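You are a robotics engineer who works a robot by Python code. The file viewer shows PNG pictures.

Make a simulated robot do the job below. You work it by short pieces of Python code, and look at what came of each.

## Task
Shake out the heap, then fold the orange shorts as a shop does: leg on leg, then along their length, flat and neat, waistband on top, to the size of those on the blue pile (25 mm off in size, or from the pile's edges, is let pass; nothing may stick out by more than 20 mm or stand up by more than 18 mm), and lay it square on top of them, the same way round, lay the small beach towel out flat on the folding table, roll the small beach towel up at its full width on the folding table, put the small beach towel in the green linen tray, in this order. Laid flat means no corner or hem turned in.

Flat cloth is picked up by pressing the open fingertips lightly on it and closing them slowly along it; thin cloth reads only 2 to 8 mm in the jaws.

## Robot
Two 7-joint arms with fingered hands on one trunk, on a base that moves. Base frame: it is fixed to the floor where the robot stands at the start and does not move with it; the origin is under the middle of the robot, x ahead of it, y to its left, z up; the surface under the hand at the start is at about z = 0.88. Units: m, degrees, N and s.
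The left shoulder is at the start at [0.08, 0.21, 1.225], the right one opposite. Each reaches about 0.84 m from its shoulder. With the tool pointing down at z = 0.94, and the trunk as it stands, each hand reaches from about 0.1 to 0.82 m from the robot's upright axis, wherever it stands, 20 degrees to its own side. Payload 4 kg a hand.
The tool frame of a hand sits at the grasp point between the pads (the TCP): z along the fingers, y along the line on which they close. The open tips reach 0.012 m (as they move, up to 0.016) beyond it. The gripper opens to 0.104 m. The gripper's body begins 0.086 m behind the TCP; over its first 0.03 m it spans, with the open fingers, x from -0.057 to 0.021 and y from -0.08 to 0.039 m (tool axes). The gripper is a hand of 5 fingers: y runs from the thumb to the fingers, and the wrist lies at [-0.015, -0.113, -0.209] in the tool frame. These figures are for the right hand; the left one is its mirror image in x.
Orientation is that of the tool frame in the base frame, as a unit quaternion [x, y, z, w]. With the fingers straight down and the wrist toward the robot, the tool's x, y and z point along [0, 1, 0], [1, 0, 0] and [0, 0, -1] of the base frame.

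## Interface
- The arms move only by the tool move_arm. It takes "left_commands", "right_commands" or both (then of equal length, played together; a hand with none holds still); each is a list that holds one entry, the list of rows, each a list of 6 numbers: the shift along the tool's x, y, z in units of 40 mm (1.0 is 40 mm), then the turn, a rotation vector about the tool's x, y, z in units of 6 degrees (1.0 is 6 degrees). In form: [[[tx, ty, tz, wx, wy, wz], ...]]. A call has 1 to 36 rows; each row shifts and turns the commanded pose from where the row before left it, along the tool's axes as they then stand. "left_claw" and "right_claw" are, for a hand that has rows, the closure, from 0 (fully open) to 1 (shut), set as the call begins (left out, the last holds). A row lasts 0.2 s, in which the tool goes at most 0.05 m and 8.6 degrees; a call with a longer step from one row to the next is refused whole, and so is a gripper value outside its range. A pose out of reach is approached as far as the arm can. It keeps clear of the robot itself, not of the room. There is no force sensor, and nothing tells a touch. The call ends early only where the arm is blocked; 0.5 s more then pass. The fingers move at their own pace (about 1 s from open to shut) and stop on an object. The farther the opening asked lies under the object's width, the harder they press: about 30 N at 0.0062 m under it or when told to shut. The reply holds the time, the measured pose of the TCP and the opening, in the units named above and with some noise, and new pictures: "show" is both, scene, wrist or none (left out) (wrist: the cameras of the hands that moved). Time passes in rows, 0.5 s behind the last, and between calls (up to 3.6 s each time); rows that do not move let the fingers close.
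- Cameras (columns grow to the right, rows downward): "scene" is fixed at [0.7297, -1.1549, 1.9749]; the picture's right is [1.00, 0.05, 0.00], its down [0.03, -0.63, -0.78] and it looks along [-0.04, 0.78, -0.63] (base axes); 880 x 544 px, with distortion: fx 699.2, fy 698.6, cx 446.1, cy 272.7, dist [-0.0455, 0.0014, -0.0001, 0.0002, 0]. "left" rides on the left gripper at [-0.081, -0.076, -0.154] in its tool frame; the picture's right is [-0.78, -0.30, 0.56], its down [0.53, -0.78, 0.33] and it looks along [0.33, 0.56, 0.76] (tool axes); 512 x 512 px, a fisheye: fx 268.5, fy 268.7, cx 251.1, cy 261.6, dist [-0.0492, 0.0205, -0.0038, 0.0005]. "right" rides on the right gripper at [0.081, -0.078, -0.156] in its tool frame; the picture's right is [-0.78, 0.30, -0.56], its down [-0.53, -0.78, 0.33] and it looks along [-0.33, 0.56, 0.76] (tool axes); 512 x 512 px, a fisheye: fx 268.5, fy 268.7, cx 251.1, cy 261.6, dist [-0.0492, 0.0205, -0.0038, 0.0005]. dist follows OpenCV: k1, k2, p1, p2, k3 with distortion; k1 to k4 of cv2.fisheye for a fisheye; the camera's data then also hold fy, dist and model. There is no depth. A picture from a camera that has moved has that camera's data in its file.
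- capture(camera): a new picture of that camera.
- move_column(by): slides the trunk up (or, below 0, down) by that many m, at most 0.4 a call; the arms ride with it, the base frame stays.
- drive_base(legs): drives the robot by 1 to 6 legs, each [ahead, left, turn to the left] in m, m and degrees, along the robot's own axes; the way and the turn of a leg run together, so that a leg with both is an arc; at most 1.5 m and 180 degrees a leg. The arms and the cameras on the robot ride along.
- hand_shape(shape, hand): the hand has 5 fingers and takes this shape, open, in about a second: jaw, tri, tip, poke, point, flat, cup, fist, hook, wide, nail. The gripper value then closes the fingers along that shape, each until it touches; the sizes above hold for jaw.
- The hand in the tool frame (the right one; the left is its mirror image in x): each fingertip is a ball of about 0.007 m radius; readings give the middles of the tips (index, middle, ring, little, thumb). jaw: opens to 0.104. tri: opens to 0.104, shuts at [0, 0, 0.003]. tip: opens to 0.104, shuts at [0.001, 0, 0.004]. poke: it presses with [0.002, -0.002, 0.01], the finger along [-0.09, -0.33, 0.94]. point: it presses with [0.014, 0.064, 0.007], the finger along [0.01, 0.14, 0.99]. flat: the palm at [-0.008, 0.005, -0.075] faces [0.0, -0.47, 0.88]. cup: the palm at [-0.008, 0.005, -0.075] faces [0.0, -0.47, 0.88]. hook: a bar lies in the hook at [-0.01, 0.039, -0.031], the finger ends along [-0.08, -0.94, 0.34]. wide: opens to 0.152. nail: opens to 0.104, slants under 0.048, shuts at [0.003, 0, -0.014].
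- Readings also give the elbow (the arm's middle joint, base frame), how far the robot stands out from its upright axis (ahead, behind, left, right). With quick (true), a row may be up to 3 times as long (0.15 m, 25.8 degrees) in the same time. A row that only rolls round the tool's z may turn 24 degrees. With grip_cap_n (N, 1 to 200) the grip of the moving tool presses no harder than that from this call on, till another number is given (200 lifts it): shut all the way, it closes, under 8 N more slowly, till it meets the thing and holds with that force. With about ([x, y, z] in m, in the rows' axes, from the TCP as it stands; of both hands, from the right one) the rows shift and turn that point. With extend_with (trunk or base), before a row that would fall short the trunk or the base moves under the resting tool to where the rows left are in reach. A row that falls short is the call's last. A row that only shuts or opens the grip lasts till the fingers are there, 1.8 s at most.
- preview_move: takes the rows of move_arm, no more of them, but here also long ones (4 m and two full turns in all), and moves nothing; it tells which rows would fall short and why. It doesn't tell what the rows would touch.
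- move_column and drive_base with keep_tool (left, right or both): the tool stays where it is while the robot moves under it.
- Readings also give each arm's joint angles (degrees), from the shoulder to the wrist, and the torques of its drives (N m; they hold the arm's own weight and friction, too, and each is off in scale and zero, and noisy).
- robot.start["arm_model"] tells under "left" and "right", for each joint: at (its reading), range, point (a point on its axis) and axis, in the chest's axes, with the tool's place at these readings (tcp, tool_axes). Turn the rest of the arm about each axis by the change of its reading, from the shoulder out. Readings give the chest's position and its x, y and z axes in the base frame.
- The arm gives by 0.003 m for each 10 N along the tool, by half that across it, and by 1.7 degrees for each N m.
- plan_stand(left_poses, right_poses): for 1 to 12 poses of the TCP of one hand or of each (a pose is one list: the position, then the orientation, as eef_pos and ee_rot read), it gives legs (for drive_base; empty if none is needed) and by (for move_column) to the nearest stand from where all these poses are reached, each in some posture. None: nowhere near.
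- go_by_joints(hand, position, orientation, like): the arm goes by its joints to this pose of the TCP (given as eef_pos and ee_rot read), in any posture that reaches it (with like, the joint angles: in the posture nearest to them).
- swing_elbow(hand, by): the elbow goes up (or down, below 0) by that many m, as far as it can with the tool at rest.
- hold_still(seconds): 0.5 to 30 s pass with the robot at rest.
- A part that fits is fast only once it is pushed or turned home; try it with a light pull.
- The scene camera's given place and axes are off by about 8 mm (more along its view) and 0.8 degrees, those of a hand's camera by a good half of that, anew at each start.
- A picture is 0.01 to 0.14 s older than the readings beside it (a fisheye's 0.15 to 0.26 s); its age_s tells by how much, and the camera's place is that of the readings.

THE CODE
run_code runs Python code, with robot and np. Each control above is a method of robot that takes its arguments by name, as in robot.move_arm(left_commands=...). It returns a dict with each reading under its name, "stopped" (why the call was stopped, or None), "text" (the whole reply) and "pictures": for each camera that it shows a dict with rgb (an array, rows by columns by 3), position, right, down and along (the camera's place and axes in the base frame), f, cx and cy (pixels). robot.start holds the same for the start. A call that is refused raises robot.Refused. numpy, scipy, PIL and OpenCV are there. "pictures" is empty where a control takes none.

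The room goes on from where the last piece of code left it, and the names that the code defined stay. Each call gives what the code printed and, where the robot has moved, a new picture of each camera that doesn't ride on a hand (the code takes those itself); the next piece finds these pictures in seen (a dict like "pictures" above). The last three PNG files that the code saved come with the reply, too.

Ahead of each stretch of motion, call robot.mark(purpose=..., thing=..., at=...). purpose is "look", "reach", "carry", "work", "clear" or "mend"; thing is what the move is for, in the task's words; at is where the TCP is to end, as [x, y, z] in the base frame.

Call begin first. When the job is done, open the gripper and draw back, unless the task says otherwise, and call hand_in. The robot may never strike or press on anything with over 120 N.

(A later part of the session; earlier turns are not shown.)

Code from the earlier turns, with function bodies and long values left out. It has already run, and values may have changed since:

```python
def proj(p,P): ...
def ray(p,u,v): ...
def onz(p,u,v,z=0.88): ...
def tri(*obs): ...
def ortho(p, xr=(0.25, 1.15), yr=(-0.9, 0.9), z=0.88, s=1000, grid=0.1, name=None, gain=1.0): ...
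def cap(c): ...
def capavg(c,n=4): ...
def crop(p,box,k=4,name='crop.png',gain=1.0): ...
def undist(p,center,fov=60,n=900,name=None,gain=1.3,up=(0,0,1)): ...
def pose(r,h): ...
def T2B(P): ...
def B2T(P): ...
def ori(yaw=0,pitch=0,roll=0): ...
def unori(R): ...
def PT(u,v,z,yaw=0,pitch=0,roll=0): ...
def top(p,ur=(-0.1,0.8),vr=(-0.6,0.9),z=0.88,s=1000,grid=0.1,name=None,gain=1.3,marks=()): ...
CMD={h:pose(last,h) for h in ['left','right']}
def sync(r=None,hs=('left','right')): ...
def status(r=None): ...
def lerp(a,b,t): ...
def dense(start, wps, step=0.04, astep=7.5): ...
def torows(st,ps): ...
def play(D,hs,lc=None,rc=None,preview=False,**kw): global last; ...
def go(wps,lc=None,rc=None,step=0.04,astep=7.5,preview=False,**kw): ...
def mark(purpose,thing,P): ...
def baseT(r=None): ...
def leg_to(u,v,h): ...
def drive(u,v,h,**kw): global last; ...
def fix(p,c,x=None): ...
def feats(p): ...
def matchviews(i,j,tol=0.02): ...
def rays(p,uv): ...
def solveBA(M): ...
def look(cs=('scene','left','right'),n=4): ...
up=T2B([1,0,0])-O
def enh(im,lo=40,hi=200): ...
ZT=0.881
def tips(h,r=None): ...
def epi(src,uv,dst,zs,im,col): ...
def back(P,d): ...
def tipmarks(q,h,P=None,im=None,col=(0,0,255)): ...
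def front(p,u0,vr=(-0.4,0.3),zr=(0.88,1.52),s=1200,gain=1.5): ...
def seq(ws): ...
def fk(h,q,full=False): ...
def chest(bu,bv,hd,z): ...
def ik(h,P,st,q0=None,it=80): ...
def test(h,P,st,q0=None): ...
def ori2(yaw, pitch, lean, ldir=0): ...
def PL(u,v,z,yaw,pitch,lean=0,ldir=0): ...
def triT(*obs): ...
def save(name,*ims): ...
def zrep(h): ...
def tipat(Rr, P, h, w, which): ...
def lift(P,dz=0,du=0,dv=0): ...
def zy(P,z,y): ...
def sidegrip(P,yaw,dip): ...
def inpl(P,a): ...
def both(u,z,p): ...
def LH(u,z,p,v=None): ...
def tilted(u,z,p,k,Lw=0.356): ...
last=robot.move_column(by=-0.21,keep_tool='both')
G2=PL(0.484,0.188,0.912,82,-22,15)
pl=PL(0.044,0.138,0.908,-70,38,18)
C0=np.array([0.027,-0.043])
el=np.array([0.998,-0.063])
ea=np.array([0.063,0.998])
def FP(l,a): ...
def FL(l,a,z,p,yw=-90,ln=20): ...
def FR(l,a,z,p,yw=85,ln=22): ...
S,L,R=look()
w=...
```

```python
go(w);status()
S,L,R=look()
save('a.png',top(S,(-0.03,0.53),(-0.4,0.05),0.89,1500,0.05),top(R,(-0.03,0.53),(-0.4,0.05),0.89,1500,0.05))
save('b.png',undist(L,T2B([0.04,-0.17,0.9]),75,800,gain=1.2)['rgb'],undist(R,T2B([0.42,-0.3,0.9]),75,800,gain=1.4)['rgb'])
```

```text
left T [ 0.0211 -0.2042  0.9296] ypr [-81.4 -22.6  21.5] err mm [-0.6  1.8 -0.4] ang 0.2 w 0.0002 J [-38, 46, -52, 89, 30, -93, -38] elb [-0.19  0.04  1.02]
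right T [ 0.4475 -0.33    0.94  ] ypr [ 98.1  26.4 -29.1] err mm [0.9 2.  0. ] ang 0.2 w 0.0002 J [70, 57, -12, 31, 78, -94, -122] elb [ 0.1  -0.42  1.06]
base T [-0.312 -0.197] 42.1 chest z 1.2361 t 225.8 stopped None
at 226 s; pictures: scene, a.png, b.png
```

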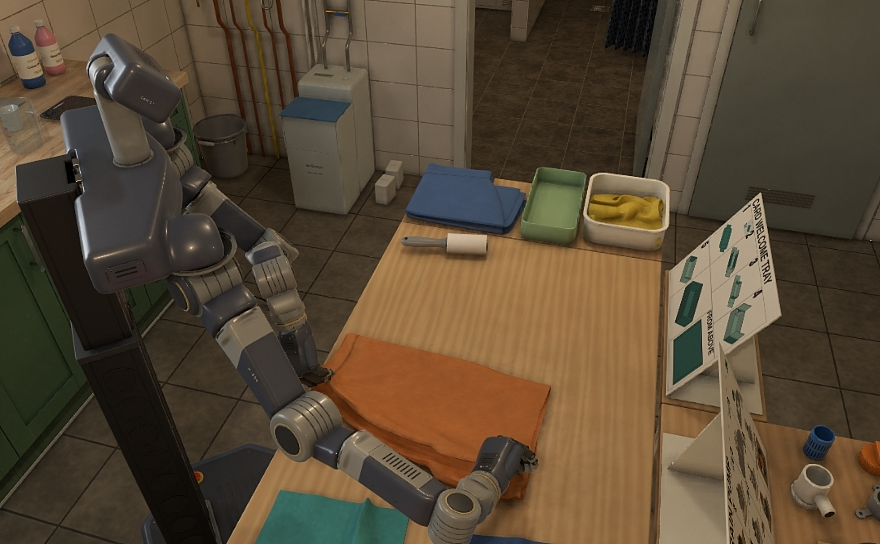

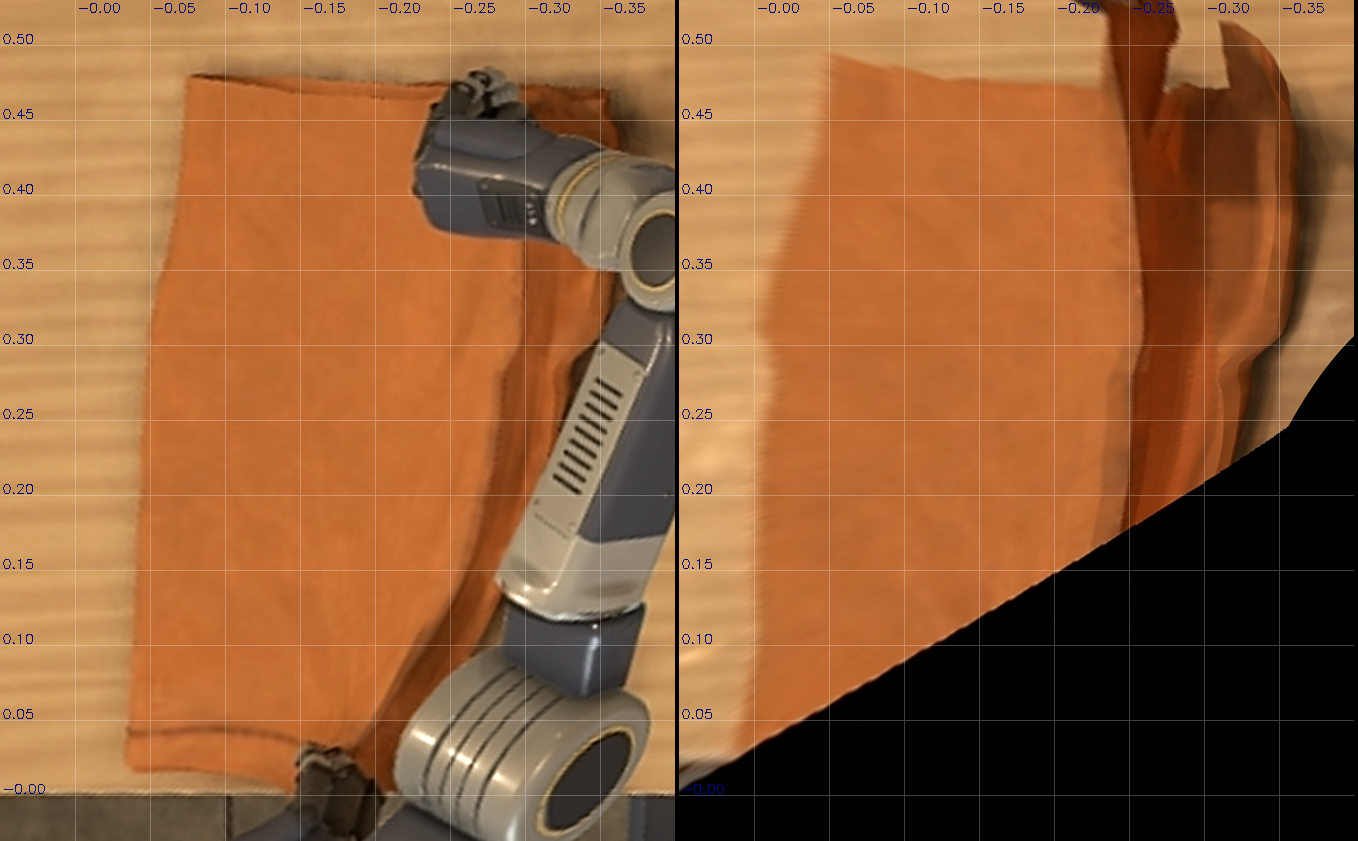

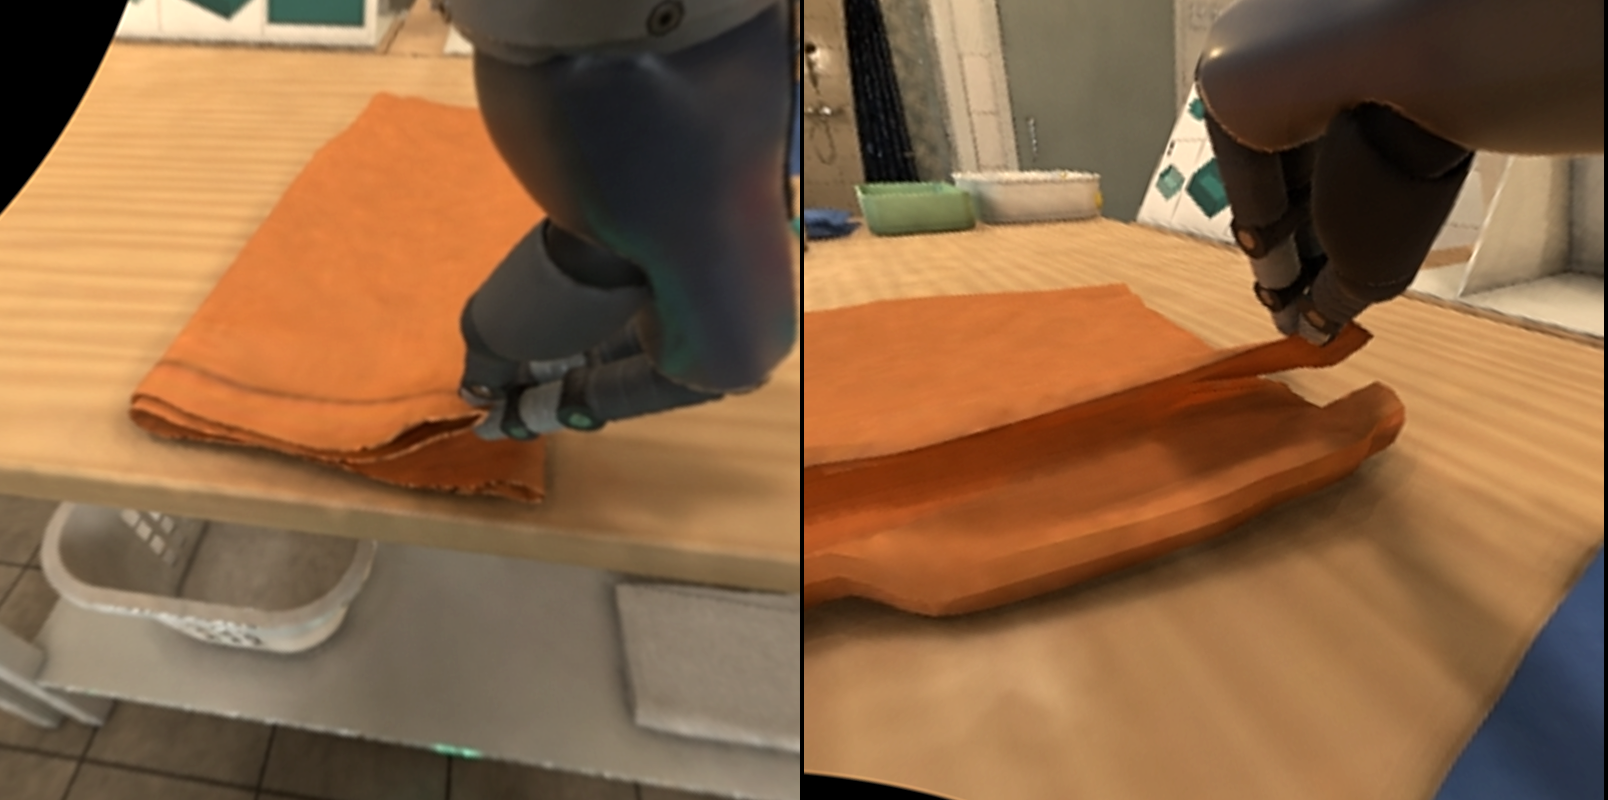

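```python
w=[(PL(0.02,-0.217,0.914,-90,-25,20),PL(0.445,-0.35,0.927,85,29,26),0.012),(PL(0.02,-0.221,0.904,-90,-25,20),PL(0.444,-0.354,0.914,85,30,26),0.012)]
go(w,preview=True);go(w);status()
S,L,R=look()
save('a.png',top(S,(-0.03,0.53),(-0.4,0.05),0.89,1500,0.05))
save('b.png',undist(L,T2B([0.04,-0.17,0.9]),65,700,gain=1.2)['rgb'],undist(R,T2B([0.40,-0.33,0.9]),75,700,gain=1.4)['rgb'])
```

```text
every row is in reach
left fingertips at the last pose, as now bent (base frame): [[0.417, -0.219, 0.895], [0.435, -0.219, 0.905], [0.449, -0.224, 0.914], [0.457, -0.232, 0.928], [0.427, -0.217, 0.904]]
right fingertips at the last pose, as now bent (base frame): [[0.808, -0.432, 0.909], [0.821, -0.442, 0.916], [0.834, -0.447, 0.926], [0.841, -0.454, 0.943], [0.811, -0.441, 0.91]]
left T [ 0.0189 -0.2214  0.9046] ypr [-80.8 -23.5  21.8] err mm [-1.1 -0.4  0.6] ang 0.2 w 0.0002 J [-40, 44, -53, 85, 27, -90, -37] elb [-0.19  0.03  1.01]
right T [ 0.4458 -0.3544  0.9134] ypr [100.1  28.5 -29.9] err mm [ 1.8 -0.4 -0.6] ang 0.4 w 0.0002 J [70, 65, -11, 10, 79, -95, -136] elb [ 0.12 -0.43  1.09]
base T [-0.312 -0.197] 42.1 chest z 1.2361 t 227.3 stopped None
at 227 s; pictures: scene, a.png, b.png
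```

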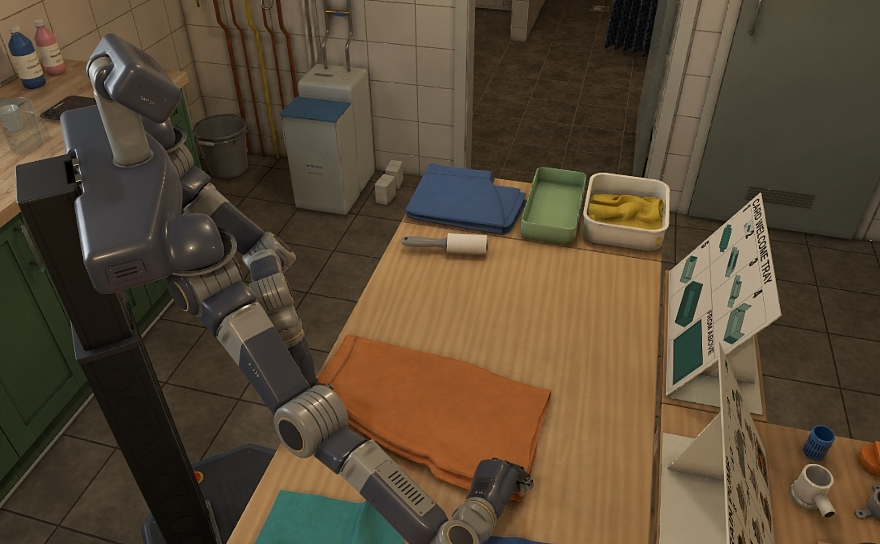

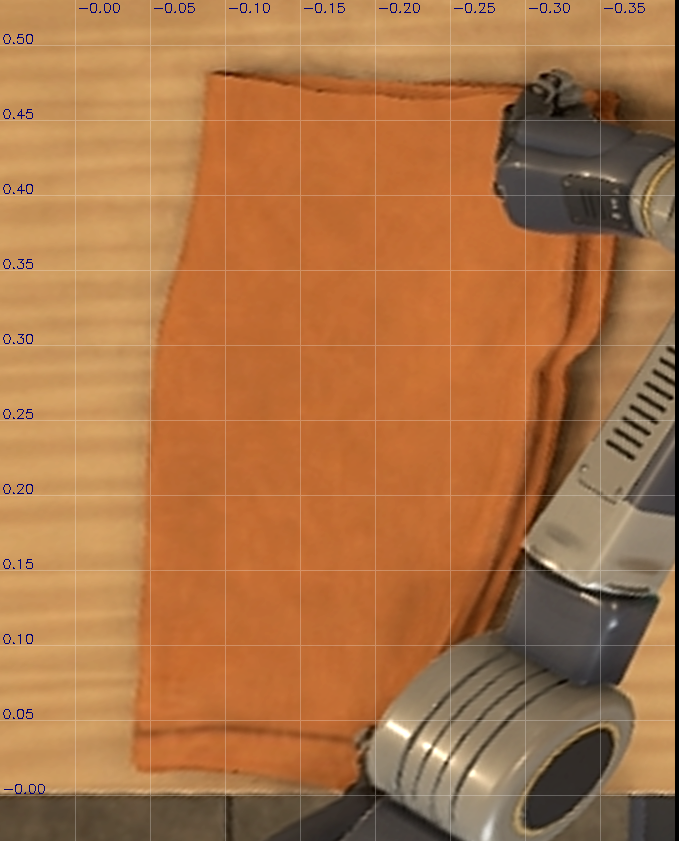

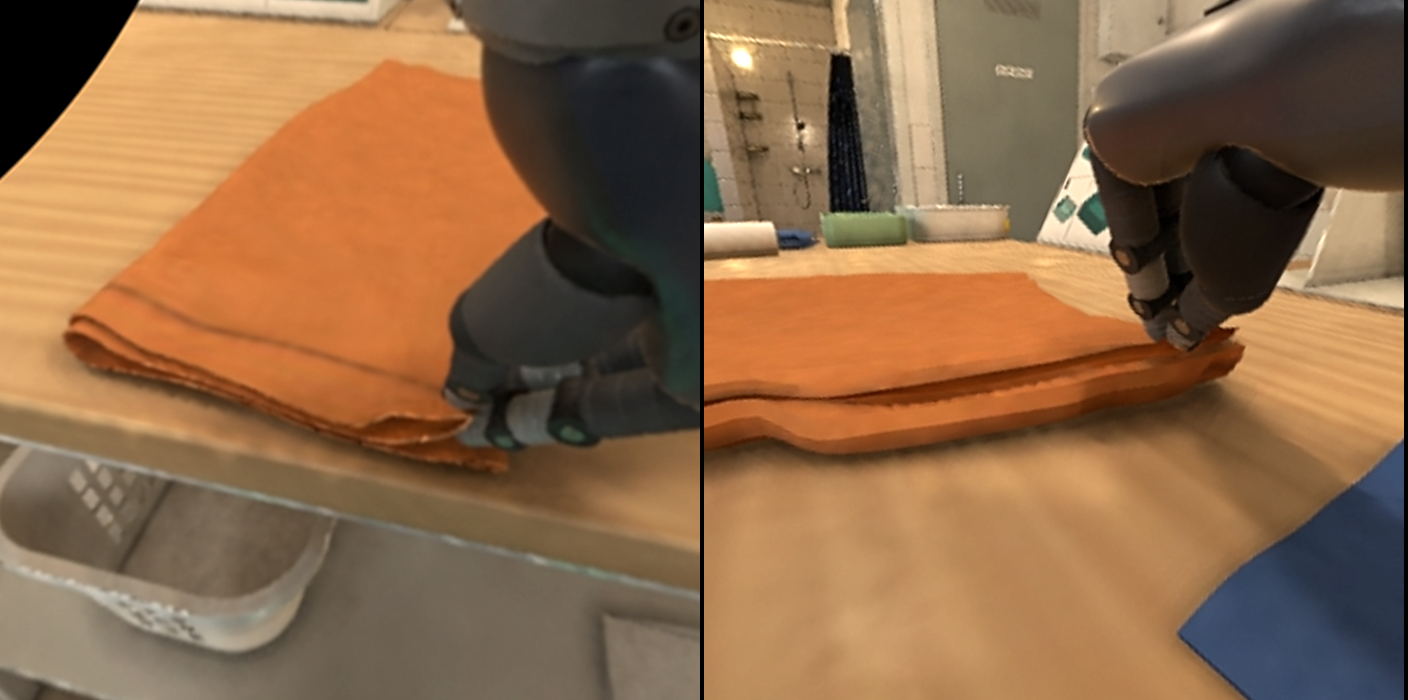

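```python
pl,pr=CMD['left'],CMD['right']
wl=[lift(pl,0.003),lift(pl,0.005,-0.005,-0.008),lift(pl,0.012,-0.018,-0.025),lift(pl,0.04,-0.035,-0.03),lift(pl,0.08,-0.045,-0.01)]
wr=[lift(pr,0.003),PL(0.442,-0.362,0.919,85,28,27),PL(0.434,-0.385,0.926,85,24,28),PL(0.42,-0.395,0.955,80,20,28),PL(0.40,-0.39,0.995,74,17,26)]
D={'left':wl,'right':wr}
play(D,['left','right'],preview=True)
mark('clear','orange shorts',wr[-1])
play(D,['left','right'],lc=0.75,rc=0.75);status()
S,L,R=look()
save('a.png',top(S,(-0.03,0.53),(-0.4,0.05),0.895,1500,0.05),top(L,(-0.03,0.53),(-0.4,0.05),0.895,1500,0.05,gain=1.1))
save('b.png',undist(L,T2B([0.04,-0.17,0.9]),65,700,gain=1.2)['rgb'],undist(R,T2B([0.38,-0.3,0.9]),75,700,gain=1.4)['rgb'])
```

```text
left hand would fall short: row 4, 5 (row 4: the arm would meet the other arm; short by 0.024 m and 0.0 degrees; the last pose is in reach with the trunk moved by 0.05 m; with extend_with the robot looks for a place from which the rows are in reach)
left fingertips at the last pose, as now bent (base frame): [[0.371, -0.219, 0.975], [0.389, -0.219, 0.985], [0.403, -0.225, 0.994], [0.411, -0.232, 1.008], [0.381, -0.217, 0.984]]
right fingertips at the last pose, as now bent (base frame): [[0.759, -0.458, 0.99], [0.77, -0.471, 0.997], [0.782, -0.478, 1.007], [0.788, -0.485, 1.024], [0.76, -0.467, 0.991]]
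left T [-0.0049 -0.2451  0.9236] ypr [-80.8 -23.5  21.8] err mm [ 20.1 -14.1 -60.4] ang 0.2 w 0.025 J [-45, 46, -53, 88, 27, -94, -31] elb [-0.18  0.01  1.02]
right T [ 0.4204 -0.3959  0.9559] ypr [ 91.   22.1 -29.8] err mm [ 20.4  -5.9 -39.1] ang 7.2 w 0.0279 J [80, 52, -15, 47, 77, -95, -115] elb [ 0.06 -0.44  1.03]
base T [-0.312 -0.197] 42.1 chest z 1.2342 t 229.2 stopped None
at 229 s; pictures: scene, a.png, b.png
```

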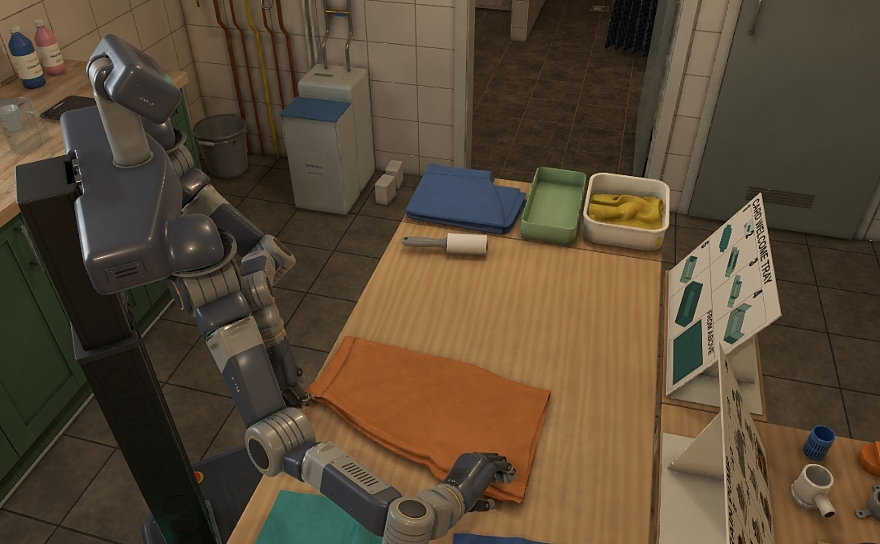

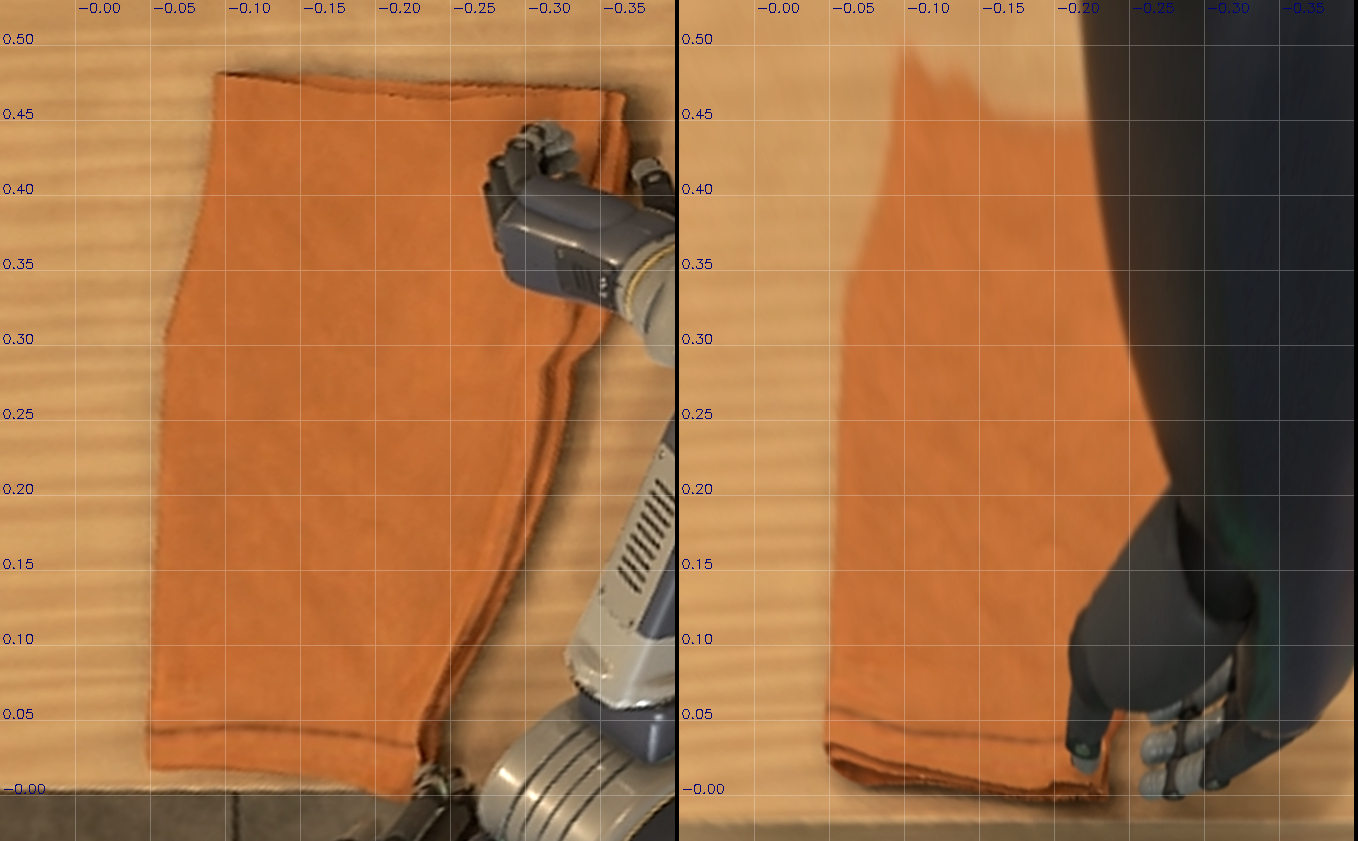

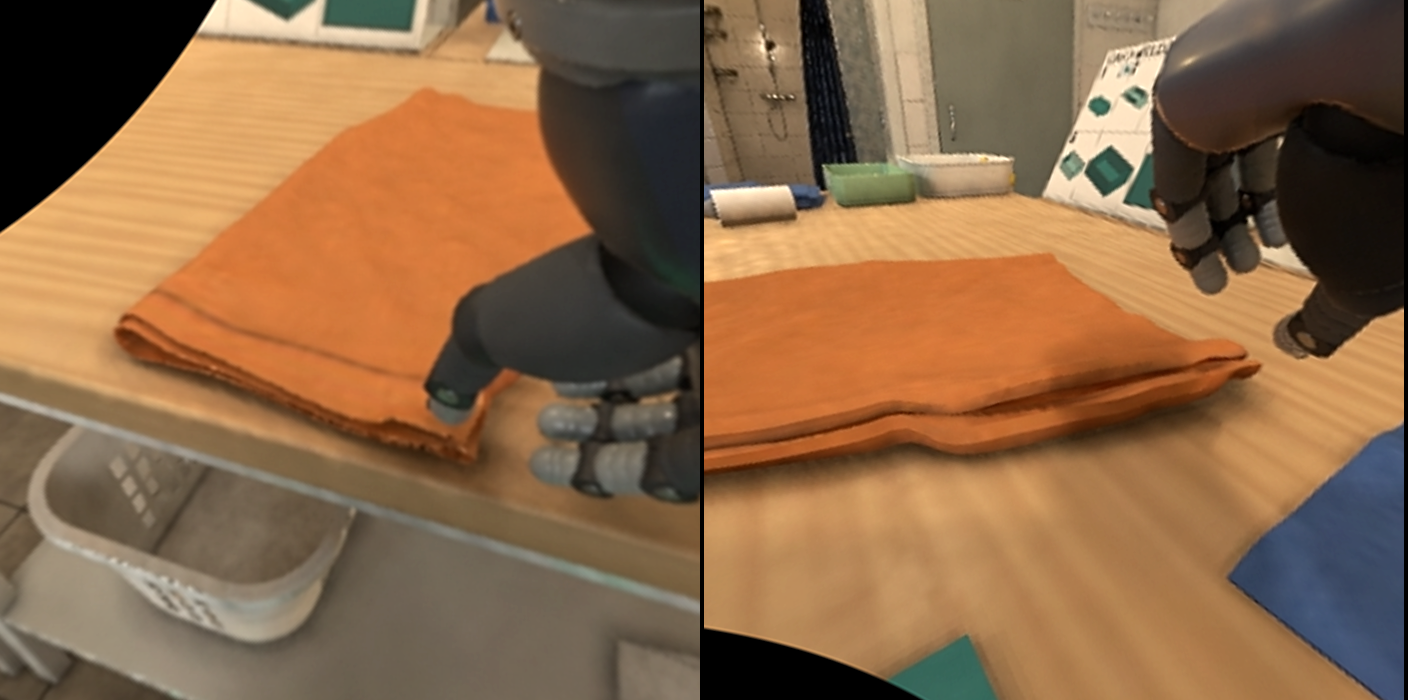

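```python
sync()
def run(D,lc=None,rc=None,**kw):
    hs=[h for h in D if D[h]]
    a={h+'_commands':[torows(CMD[h],D[h][:36])] for h in hs}
    t=robot.preview_move(**a)['text']
    if not t.startswith('every row is in reach'):
        print('NOT RUN:',t.split('\n')[0]);raise RuntimeError('out of reach')
    r=play(D,hs,lc,rc,**kw)
    for h in hs:
        if np.linalg.norm(pose(last,h)[0]-CMD[h][0])>0.012: print('OFF',h,r['text'][:300]);sync(hs=(h,))
    return r
def mv(wps,lc=None,rc=None,step=0.04,astep=7.5,**kw):
    hs=[h for i,h in enumerate(['left','right']) if any(w[i] is not None for w in wps) or (lc,rc)[i] is not None]
    D=dense(CMD,wps,step,astep);return run({h:D[h] for h in hs},lc,rc,**kw)
def carried(P,frm,to):
    # pose P (for base stand `to`) as it must be while the base is at `frm`
    c1,R1=chest(*frm,0);c2,R2=chest(*to,0);M=R1*R2.inv()
    return (c1+M.apply(P[0]-c2),M*P[1])
def VL_(u,v,z,p,a=25,yw=-3): return inpl(PT(u,v,z,yw,p),-a)
def VR_(u,v,z,p,a=25,yw=-3): return inpl(PT(u,v,z,yw,p),a)
to=(-0.49,-0.13,0);b_,h_=baseT();frm=(*b_,h_)
pl=VL_(-0.02,-0.055,1.0,45);pr=VR_(-0.035,-0.22,1.0,45)
ql=test('left',pl,(*to,1.235),last['left_joint angles']);qr=test('right',pr,(*to,1.235),[30,10,-20,100,50,-60,-30])
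for u,z,p in [(-0.01,0.89,55),(-0.11,1.05,40),(0.08,1.13,15)]:
    ql=test('left',VL_(u,-0.07,z,p),(*to,1.235),ql);qr=test('right',VR_(u-0.015,-0.21,z,p),(*to,1.235),qr)
ql=test('left',VL_(0.33,-0.09,0.91,-22),(-0.295,-0.15,0,1.235),ql);qr=test('right',VR_(0.335,-0.23,0.91,-22),(-0.295,-0.15,0,1.235),qr)
cl,cr=carried(pl,frm,to),carried(pr,frm,to);print(B2T(cl[0]),B2T(cr[0]))
ml=lerp(CMD['left'],cl,0.25);ml=(T2B([-0.02,-0.15,0.985]),ml[1]);mr=lerp(CMD['right'],cr,0.2);mr=lift(mr,0.06,0.03)
w=[(ml,mr),(cl,cr)]
go(w,preview=True,step=0.045);
```

```text
left [-0.02  -0.055  1.   ] err 0.1 q [23, -17, -24, 121, 46, -31, -33] elbow [-0.51  0.05  0.95] wrist [-0.23  0.06  1.05]
right [-0.035 -0.22   1.   ] err 0.2 q [25, -24, -25, 124, 42, -26, -33] elbow [-0.54 -0.29  0.97] wrist [-0.25 -0.31  1.05]
left [-0.01 -0.07  0.89] err 0.1 q [19, -18, -20, 93, 124, -28, -118] elbow [-0.52  0.05  0.96] wrist [-0.22  0.04  0.9 ]
right [-0.025 -0.21   0.89 ] err 0.1 q [-61, -26, 26, 96, 50, 27, -22] elbow [-0.49 -0.46  0.97] wrist [-0.25 -0.3   0.9 ]
left [-0.11 -0.07  1.05] err 0.1 q [27, -37, -32, 142, 29, -41, -27] elbow [-0.59  0.    1.  ] wrist [-0.31  0.04  1.12]
right [-0.125 -0.21   1.05 ] err 0.2 q [27, -48, -29, 145, 33, -34, -36] elbow [-0.63 -0.24  1.05] wrist [-0.34 -0.3   1.12]
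left [ 0.08 -0.07  1.13] err 0.1 q [26, 56, -44, 103, 37, -80, 43] elbow [-0.2   0.2   1.06] wrist [-0.08  0.04  1.28]
right [ 0.065 -0.21   1.13 ] err 0.1 q [33, 58, -51, 109, 36, -82, 53] elbow [-0.21 -0.49  1.07] wrist [-0.1  -0.3   1.28]
left [ 0.33 -0.09  0.91] err 0.0 q [13, 59, -45, 50, 52, -75, 29] elbow [0.02 0.13 1.07] wrist [0.29 0.01 1.12]
right [ 0.335 -0.23   0.91 ] err 0.1 q [18, 59, -52, 53, 54, -73, 36] elbow [ 0.02 -0.45  1.07] wrist [ 0.29 -0.33  1.12]
[-0.0133845  0.1742168  1.       ] [0.08610626 0.04173439 1.        ]
every row is in reach
left fingertips at the last pose, as now bent (base frame): [[0.493, 0.172, 1.012], [0.49, 0.188, 1.006], [0.485, 0.204, 1.005], [0.475, 0.221, 1.008], [0.465, 0.165, 0.981]]
right fingertips at the last pose, as now bent (base frame): [[0.553, 0.037, 1.012], [0.565, 0.026, 1.008], [0.575, 0.013, 1.005], [0.582, -0.006, 1.01], [0.531, 0.019, 0.982]]
at 229 s; pictures: scene
```

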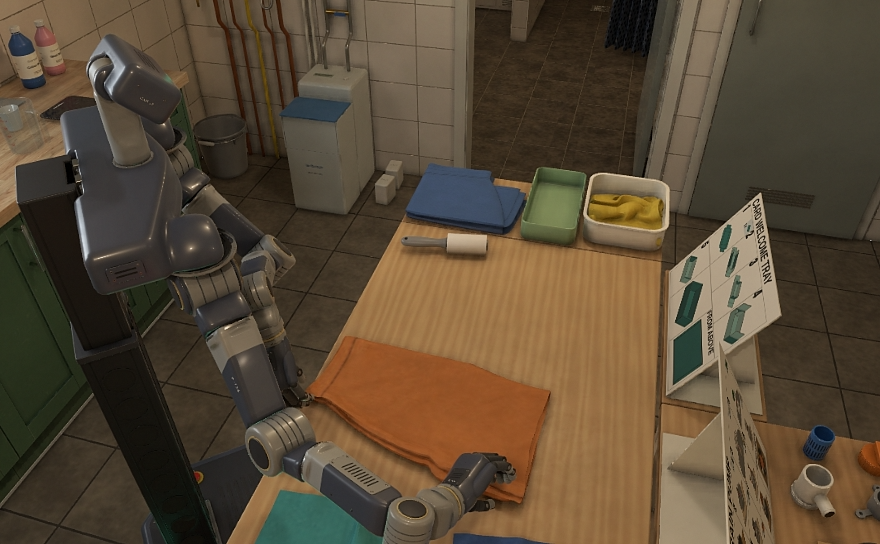

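```python
print([B2T(onz(S,*uv,0.0)).round(2).tolist() for uv in [(0,497),(100,390),(222,255)]],[B2T(onz(S,*uv,0.9)).round(2).tolist() for uv in [(0,225),(187,82)]])
def clear(D,st=None):
    b_,h_=baseT();st=st or (*b_,h_,last['chest position'][2])
    for h in D:
        q=last[h+'_joint angles'];m=(9,None);me=0
        for P in D[h]:
            q,e,pts=ik(h,P,st,q,30);me=max(me,e)
            cam=B2T(P[0]+P[1].apply([0.081 if h=='right' else -0.081,-0.078,-0.156]))
            for nm,p,r in [('elbow',pts[3],0.06),('fore',(pts[3]+pts[5])/2,0.045),('wrist',pts[5],0.055),('w7',pts[6],0.045),('cam',cam,0.03)]:
                d=np.hypot(max(0,-p[0]),max(0,p[2]-ZT))-r
                if d<m[0]: m=(round(d,3),nm,p.round(2).tolist())
        print(h,'least table clearance',m,'ik err',round(me,4),'end q',q.round().astype(int).tolist())
clear(dense(CMD,w,0.045))
```

```text
[[-1.21, -0.22, -0.0], [-1.18, 0.28, 0.0], [-1.14, 1.14, 0.0]] [[-1.05, 0.1, 0.9], [-1.04, 1.06, 0.9]]
left least table clearance (np.float64(0.176), 'elbow', [-0.2, 0.03, 1.01]) ik err 0.0002 end q [22, -17, -23, 121, 45, -31, -32]
right least table clearance (np.float64(0.018), 'elbow', [-0.04, -0.35, 0.95]) ik err 0.0002 end q [54, -34, -42, 124, 51, -39, -55]
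at 229 s; pictures: none, as the robot has not moved
```

```python
mark('reach','orange shorts',pl)
last=robot.move_column(by=0.07);sync()
to=(-0.53,-0.135,0);b_,h_=baseT();frm=(*b_,h_)
pl=VL_(-0.01,-0.06,1.0,45);pr=VR_(-0.025,-0.215,1.0,45)
cl,cr=carried(pl,frm,to),carried(pr,frm,to)
ml=lerp(CMD['left'],cl,0.25);ml=(T2B([-0.02,-0.13,1.0]),ml[1]);mr=lerp(CMD['right'],cr,0.2);mr=lift(mr,0.01,0.03)
w=[(ml,mr),(cl,cr)]
clear(dense(CMD,w,0.045))
mv(w,lc=0.33,rc=0.33,step=0.045)
drive(*to);status()
S,L,R=look()
save('a.png',top(S,(-0.03,0.53),(-0.4,0.05),0.895,1400,0.05),top(L,(-0.03,0.53),(-0.4,0.05),0.895,1400,0.05,gain=1.1),top(R,(-0.03,0.53),(-0.4,0.05),0.895,1400,0.05))
```

```text
left least table clearance (np.float64(0.17), 'w7', [-0.14, 0.17, 1.04]) ik err 0.0002 end q [24, -9, -26, 102, 65, -23, -52]
right least table clearance (np.float64(0.083), 'elbow', [-0.04, -0.35, 1.02]) ik err 0.0002 end q [54, -22, -46, 105, 64, -27, -64]
left T [-0.0096 -0.0615  0.9972] ypr [ -2.8  44.7 -25.6] err mm [0. 0. 0.] ang 0.0 w 0.0711 J [22, -9, -23, 101, 67, -24, -52] elb [-0.52  0.05  1.01]
right T [-0.0228 -0.2135  0.998 ] ypr [-2.8 45.  24.6] err mm [0. 0. 0.] ang 0.0 w 0.0687 J [52, -21, -47, 105, 63, -24, -62] elb [-0.54 -0.26  1.03]
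base T [-0.531 -0.138] 0.3 chest z 1.3049 t 238.1 stopped None
at 238 s; pictures: scene, a.png
```

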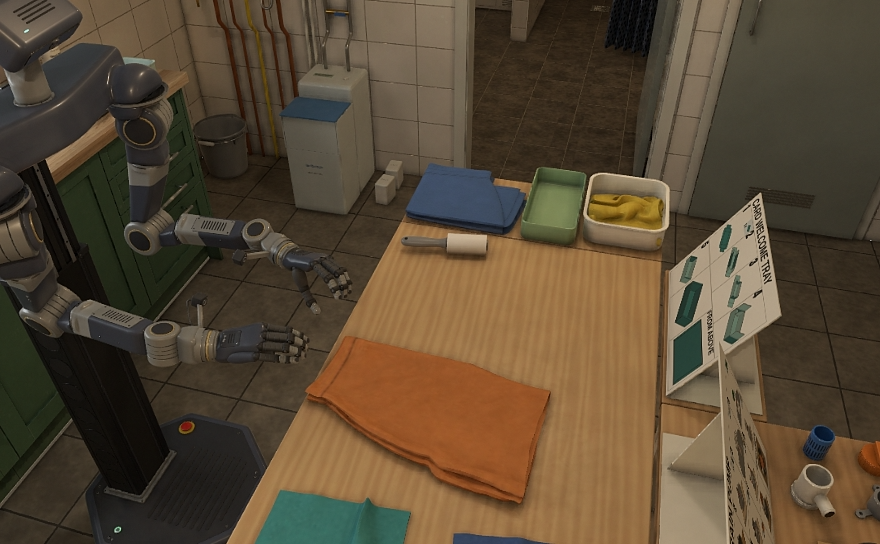

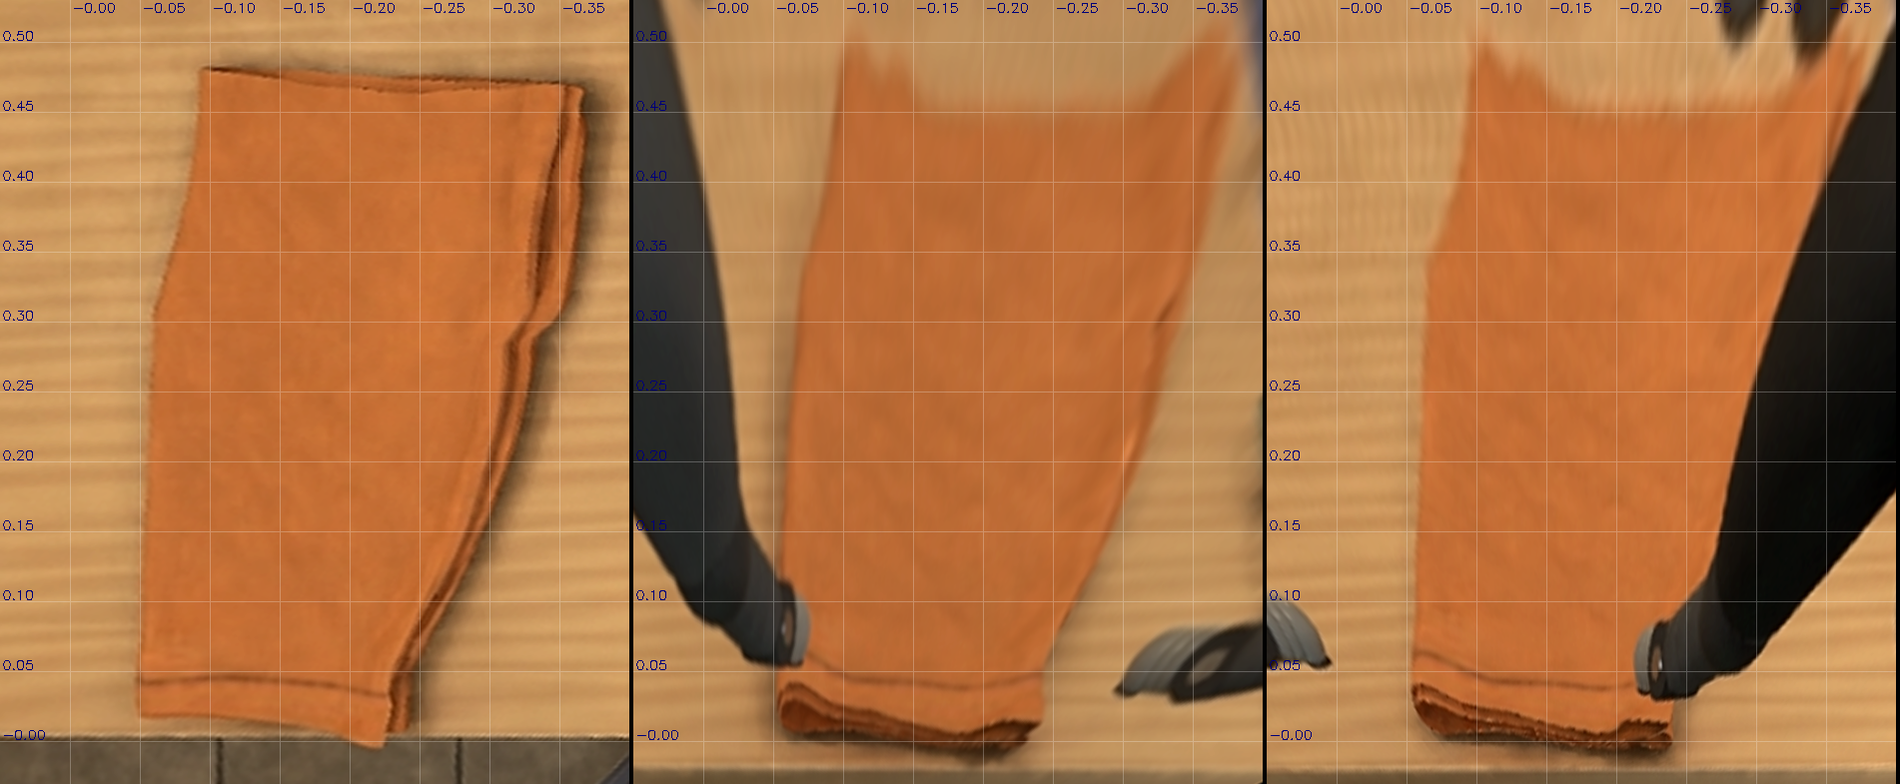

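```python
Rl=VL_(0,0,0,45)[1];Rr=VR_(0,0,0,45)[1]
gl=tipat(Rl,[0.036,-0.072,0.8945],'left',0.07,'middle');gr=tipat(Rr,[0.024,-0.216,0.8945],'right',0.07,'middle')
for h,g in [('left',gl),('right',gr)]: print(h,B2T(g[0]+g[1].apply(last[h+'_fingertips'])).round(3).tolist())
mark('reach','orange shorts',gl)
mv([(lift(gl,0.025),lift(gr,0.025),0.035),(gl,gr,0.009)]);zrep('left');zrep('right')
L,R=look(('left','right'))
save('a.png',undist(L,T2B([0.02,-0.09,0.89]),55,650,gain=1.2)['rgb'],undist(R,T2B([0.02,-0.2,0.89]),55,650,gain=1.4)['rgb'])
```

```text
left [[0.031, -0.088, 0.899], [0.036, -0.072, 0.894], [0.04, -0.057, 0.891], [0.036, -0.037, 0.894], [-0.028, -0.079, 0.839]]
right [[0.019, -0.2, 0.899], [0.023, -0.216, 0.894], [0.025, -0.233, 0.892], [0.021, -0.252, 0.897], [-0.039, -0.203, 0.838]]
left cmd z 0.8707 z 0.8714 tips z [0.9003 0.8954 0.8935 0.8952 0.8393] w 0.0712 tq [0.01, 2.73, 0.86, 6.45, 0.26, -0.43, -0.14]
right cmd z 0.8707 z 0.8717 tips z [0.9    0.8956 0.8947 0.8983 0.8395] w 0.0687 tq [-0.38, -1.08, -1.06, 4.96, 0.21, -0.95, 0.13]
at 240 s; pictures: scene, a.png
```

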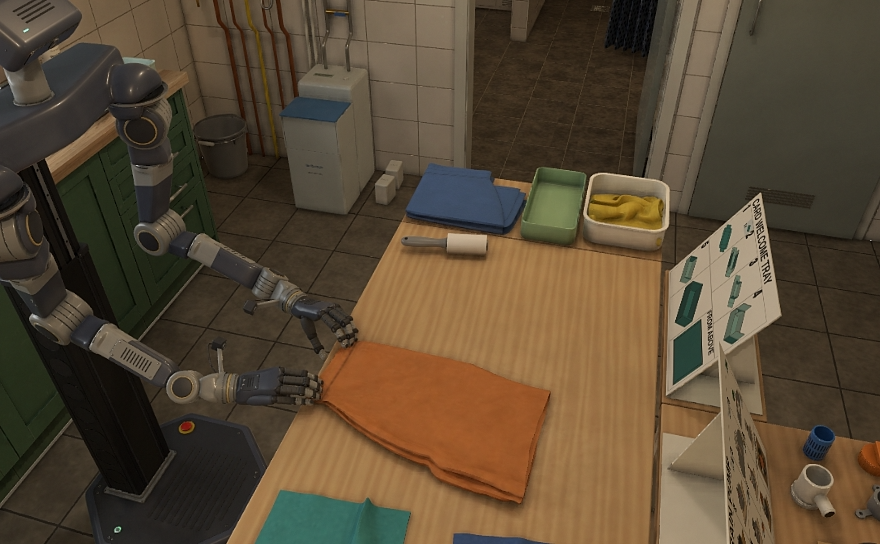

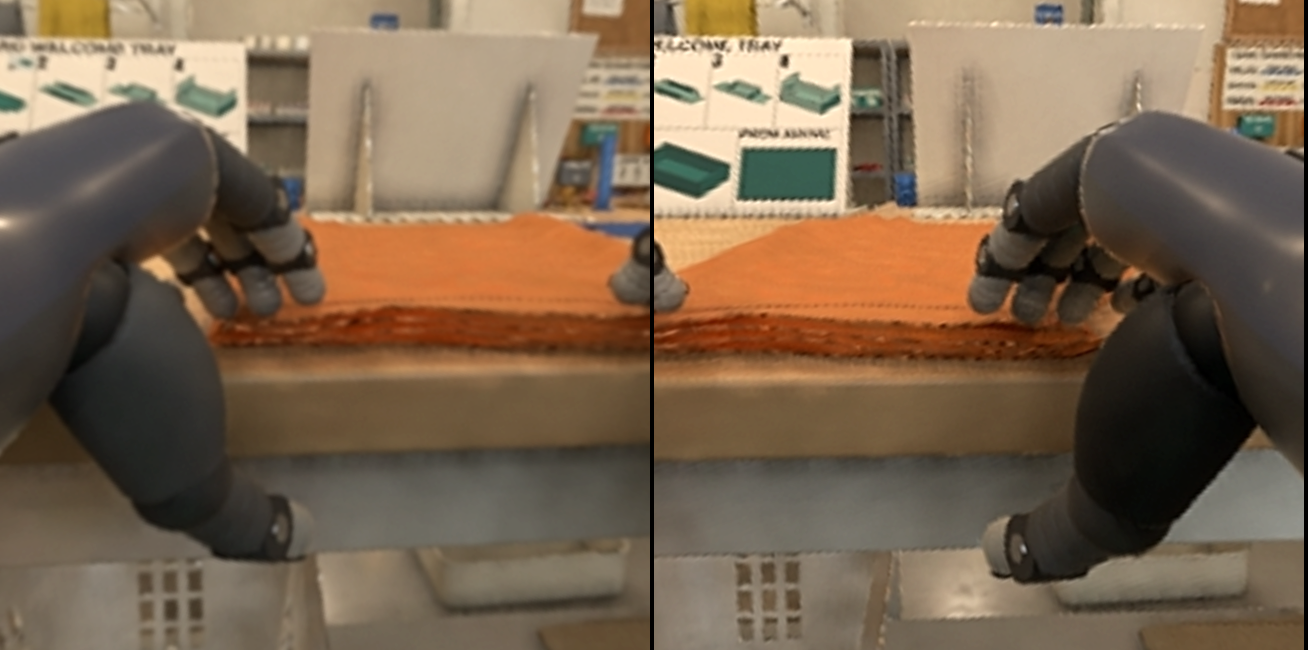

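```python
mark('work','orange shorts',lift(gl,0,-0.035))
gl2=lift(gl,-0.002);gr2=lift(gr,-0.002)
mv([(gl2,gr2),(lift(gl2,0,-0.035),lift(gr2,0,-0.027),0.008)]);zrep('left');zrep('right')
S,L,R=look()
save('a.png',undist(L,T2B([0.0,-0.09,0.885]),55,600,gain=1.2)['rgb'],undist(R,T2B([0.0,-0.2,0.885]),55,600,gain=1.4)['rgb'],top(S,(-0.06,0.5),(-0.4,0.05),0.895,1300,0.05))
print(tips('left').round(3),tips('right').round(3))
```

```text
left cmd z 0.8687 z 0.8688 tips z [0.8976 0.8926 0.8896 0.8924 0.8369] w 0.071 tq [0.11, 2.53, -0.21, 6.35, 0.56, -0.59, -0.18]
right cmd z 0.8687 z 0.8698 tips z [0.8981 0.8937 0.8902 0.8964 0.8376] w 0.0687 tq [0.12, -0.77, -1.82, 4.41, 0.35, -1.01, 0.13]
[[-0.004 -0.085  0.898]
 [ 0.001 -0.07   0.893]
 [ 0.005 -0.053  0.89 ]
 [ 0.001 -0.035  0.892]
 [-0.063 -0.076  0.837]] [[-0.009 -0.201  0.898]
 [-0.004 -0.216  0.894]
 [-0.003 -0.234  0.89 ]
 [-0.007 -0.252  0.896]
 [-0.067 -0.204  0.838]]
at 242 s; pictures: scene, a.png
```

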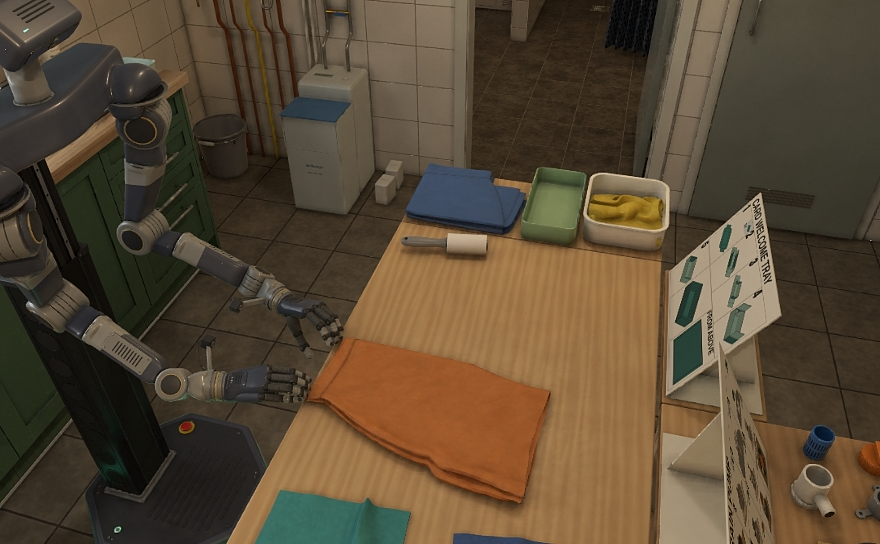

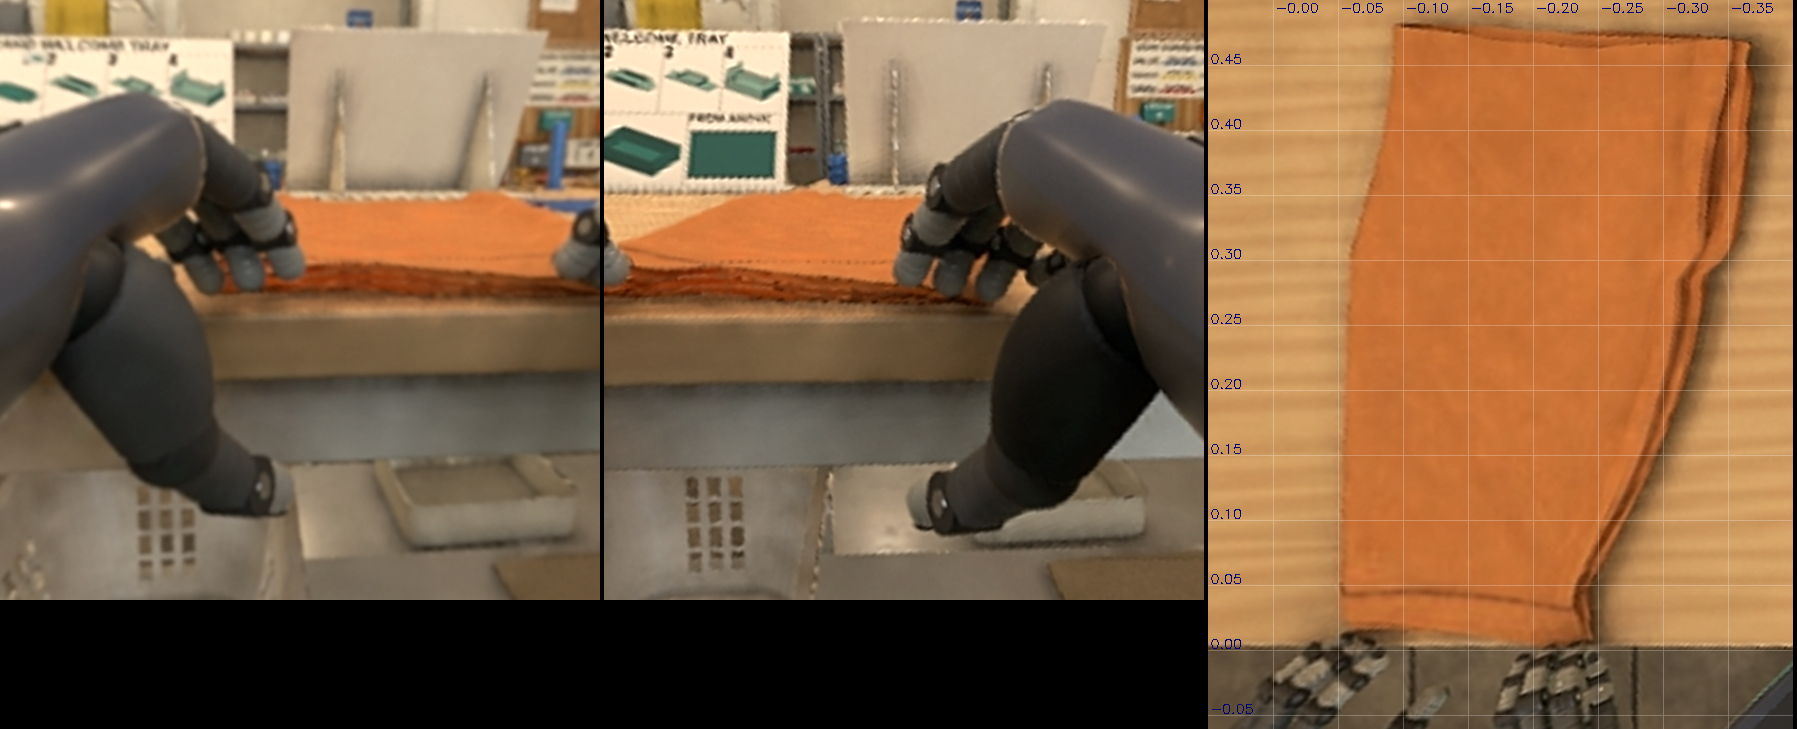

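```python
Rl=VL_(0,0,0,42,18)[1];Rr=VR_(0,0,0,42,18)[1]
gl=tipat(Rl,[0.06,-0.086,0.889],'left',0.10,'middle');gr=tipat(Rr,[0.055,-0.203,0.889],'right',0.10,'middle')
mark('mend','orange shorts',gl)
mv([(lift(CMD['left'],0.022,-0.003),lift(CMD['right'],0.022,-0.003)),(lift(gl,0.022),lift(gr,0.022),0.03),(lift(gl,0.003),lift(gr,0.003),0.01)],lc=0.04,rc=0.04);zrep('left');zrep('right')
mv([(lift(gl,-0.0015),lift(gr,-0.0015),0.01)]);zrep('left');zrep('right')
print(tips('left').round(3),tips('right').round(3))
```

```text
left cmd z 0.8592 z 0.8591 tips z [0.8961 0.8925 0.8914 0.8997 0.8199] w 0.097 tq [0.27, 2.75, 0.43, 6.13, 0.05, -0.76, -0.16]
right cmd z 0.8592 z 0.8611 tips z [0.8992 0.894  0.8938 0.8984 0.8218] w 0.0955 tq [-0.2, -2.83, -1.68, 4.61, 0.06, -1.04, 0.09]
left cmd z 0.8547 z 0.8584 tips z [0.8956 0.8921 0.8925 0.8993 0.819 ] w 0.097 tq [0.34, 0.9, 0.61, 4.77, 0.01, -0.18, -0.21]
right cmd z 0.8547 z 0.8571 tips z [0.8953 0.8908 0.8905 0.8968 0.8177] w 0.0956 tq [0.0, -2.84, -1.45, 3.59, 0.07, -0.74, 0.01]
[[ 0.054 -0.1    0.896]
 [ 0.059 -0.083  0.892]
 [ 0.062 -0.068  0.892]
 [ 0.052 -0.046  0.899]
 [-0.03  -0.089  0.819]] [[ 0.049 -0.185  0.895]
 [ 0.054 -0.203  0.891]
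 [ 0.055 -0.219  0.89 ]
 [ 0.042 -0.238  0.897]
 [-0.034 -0.187  0.818]]
at 244 s; pictures: scene
```

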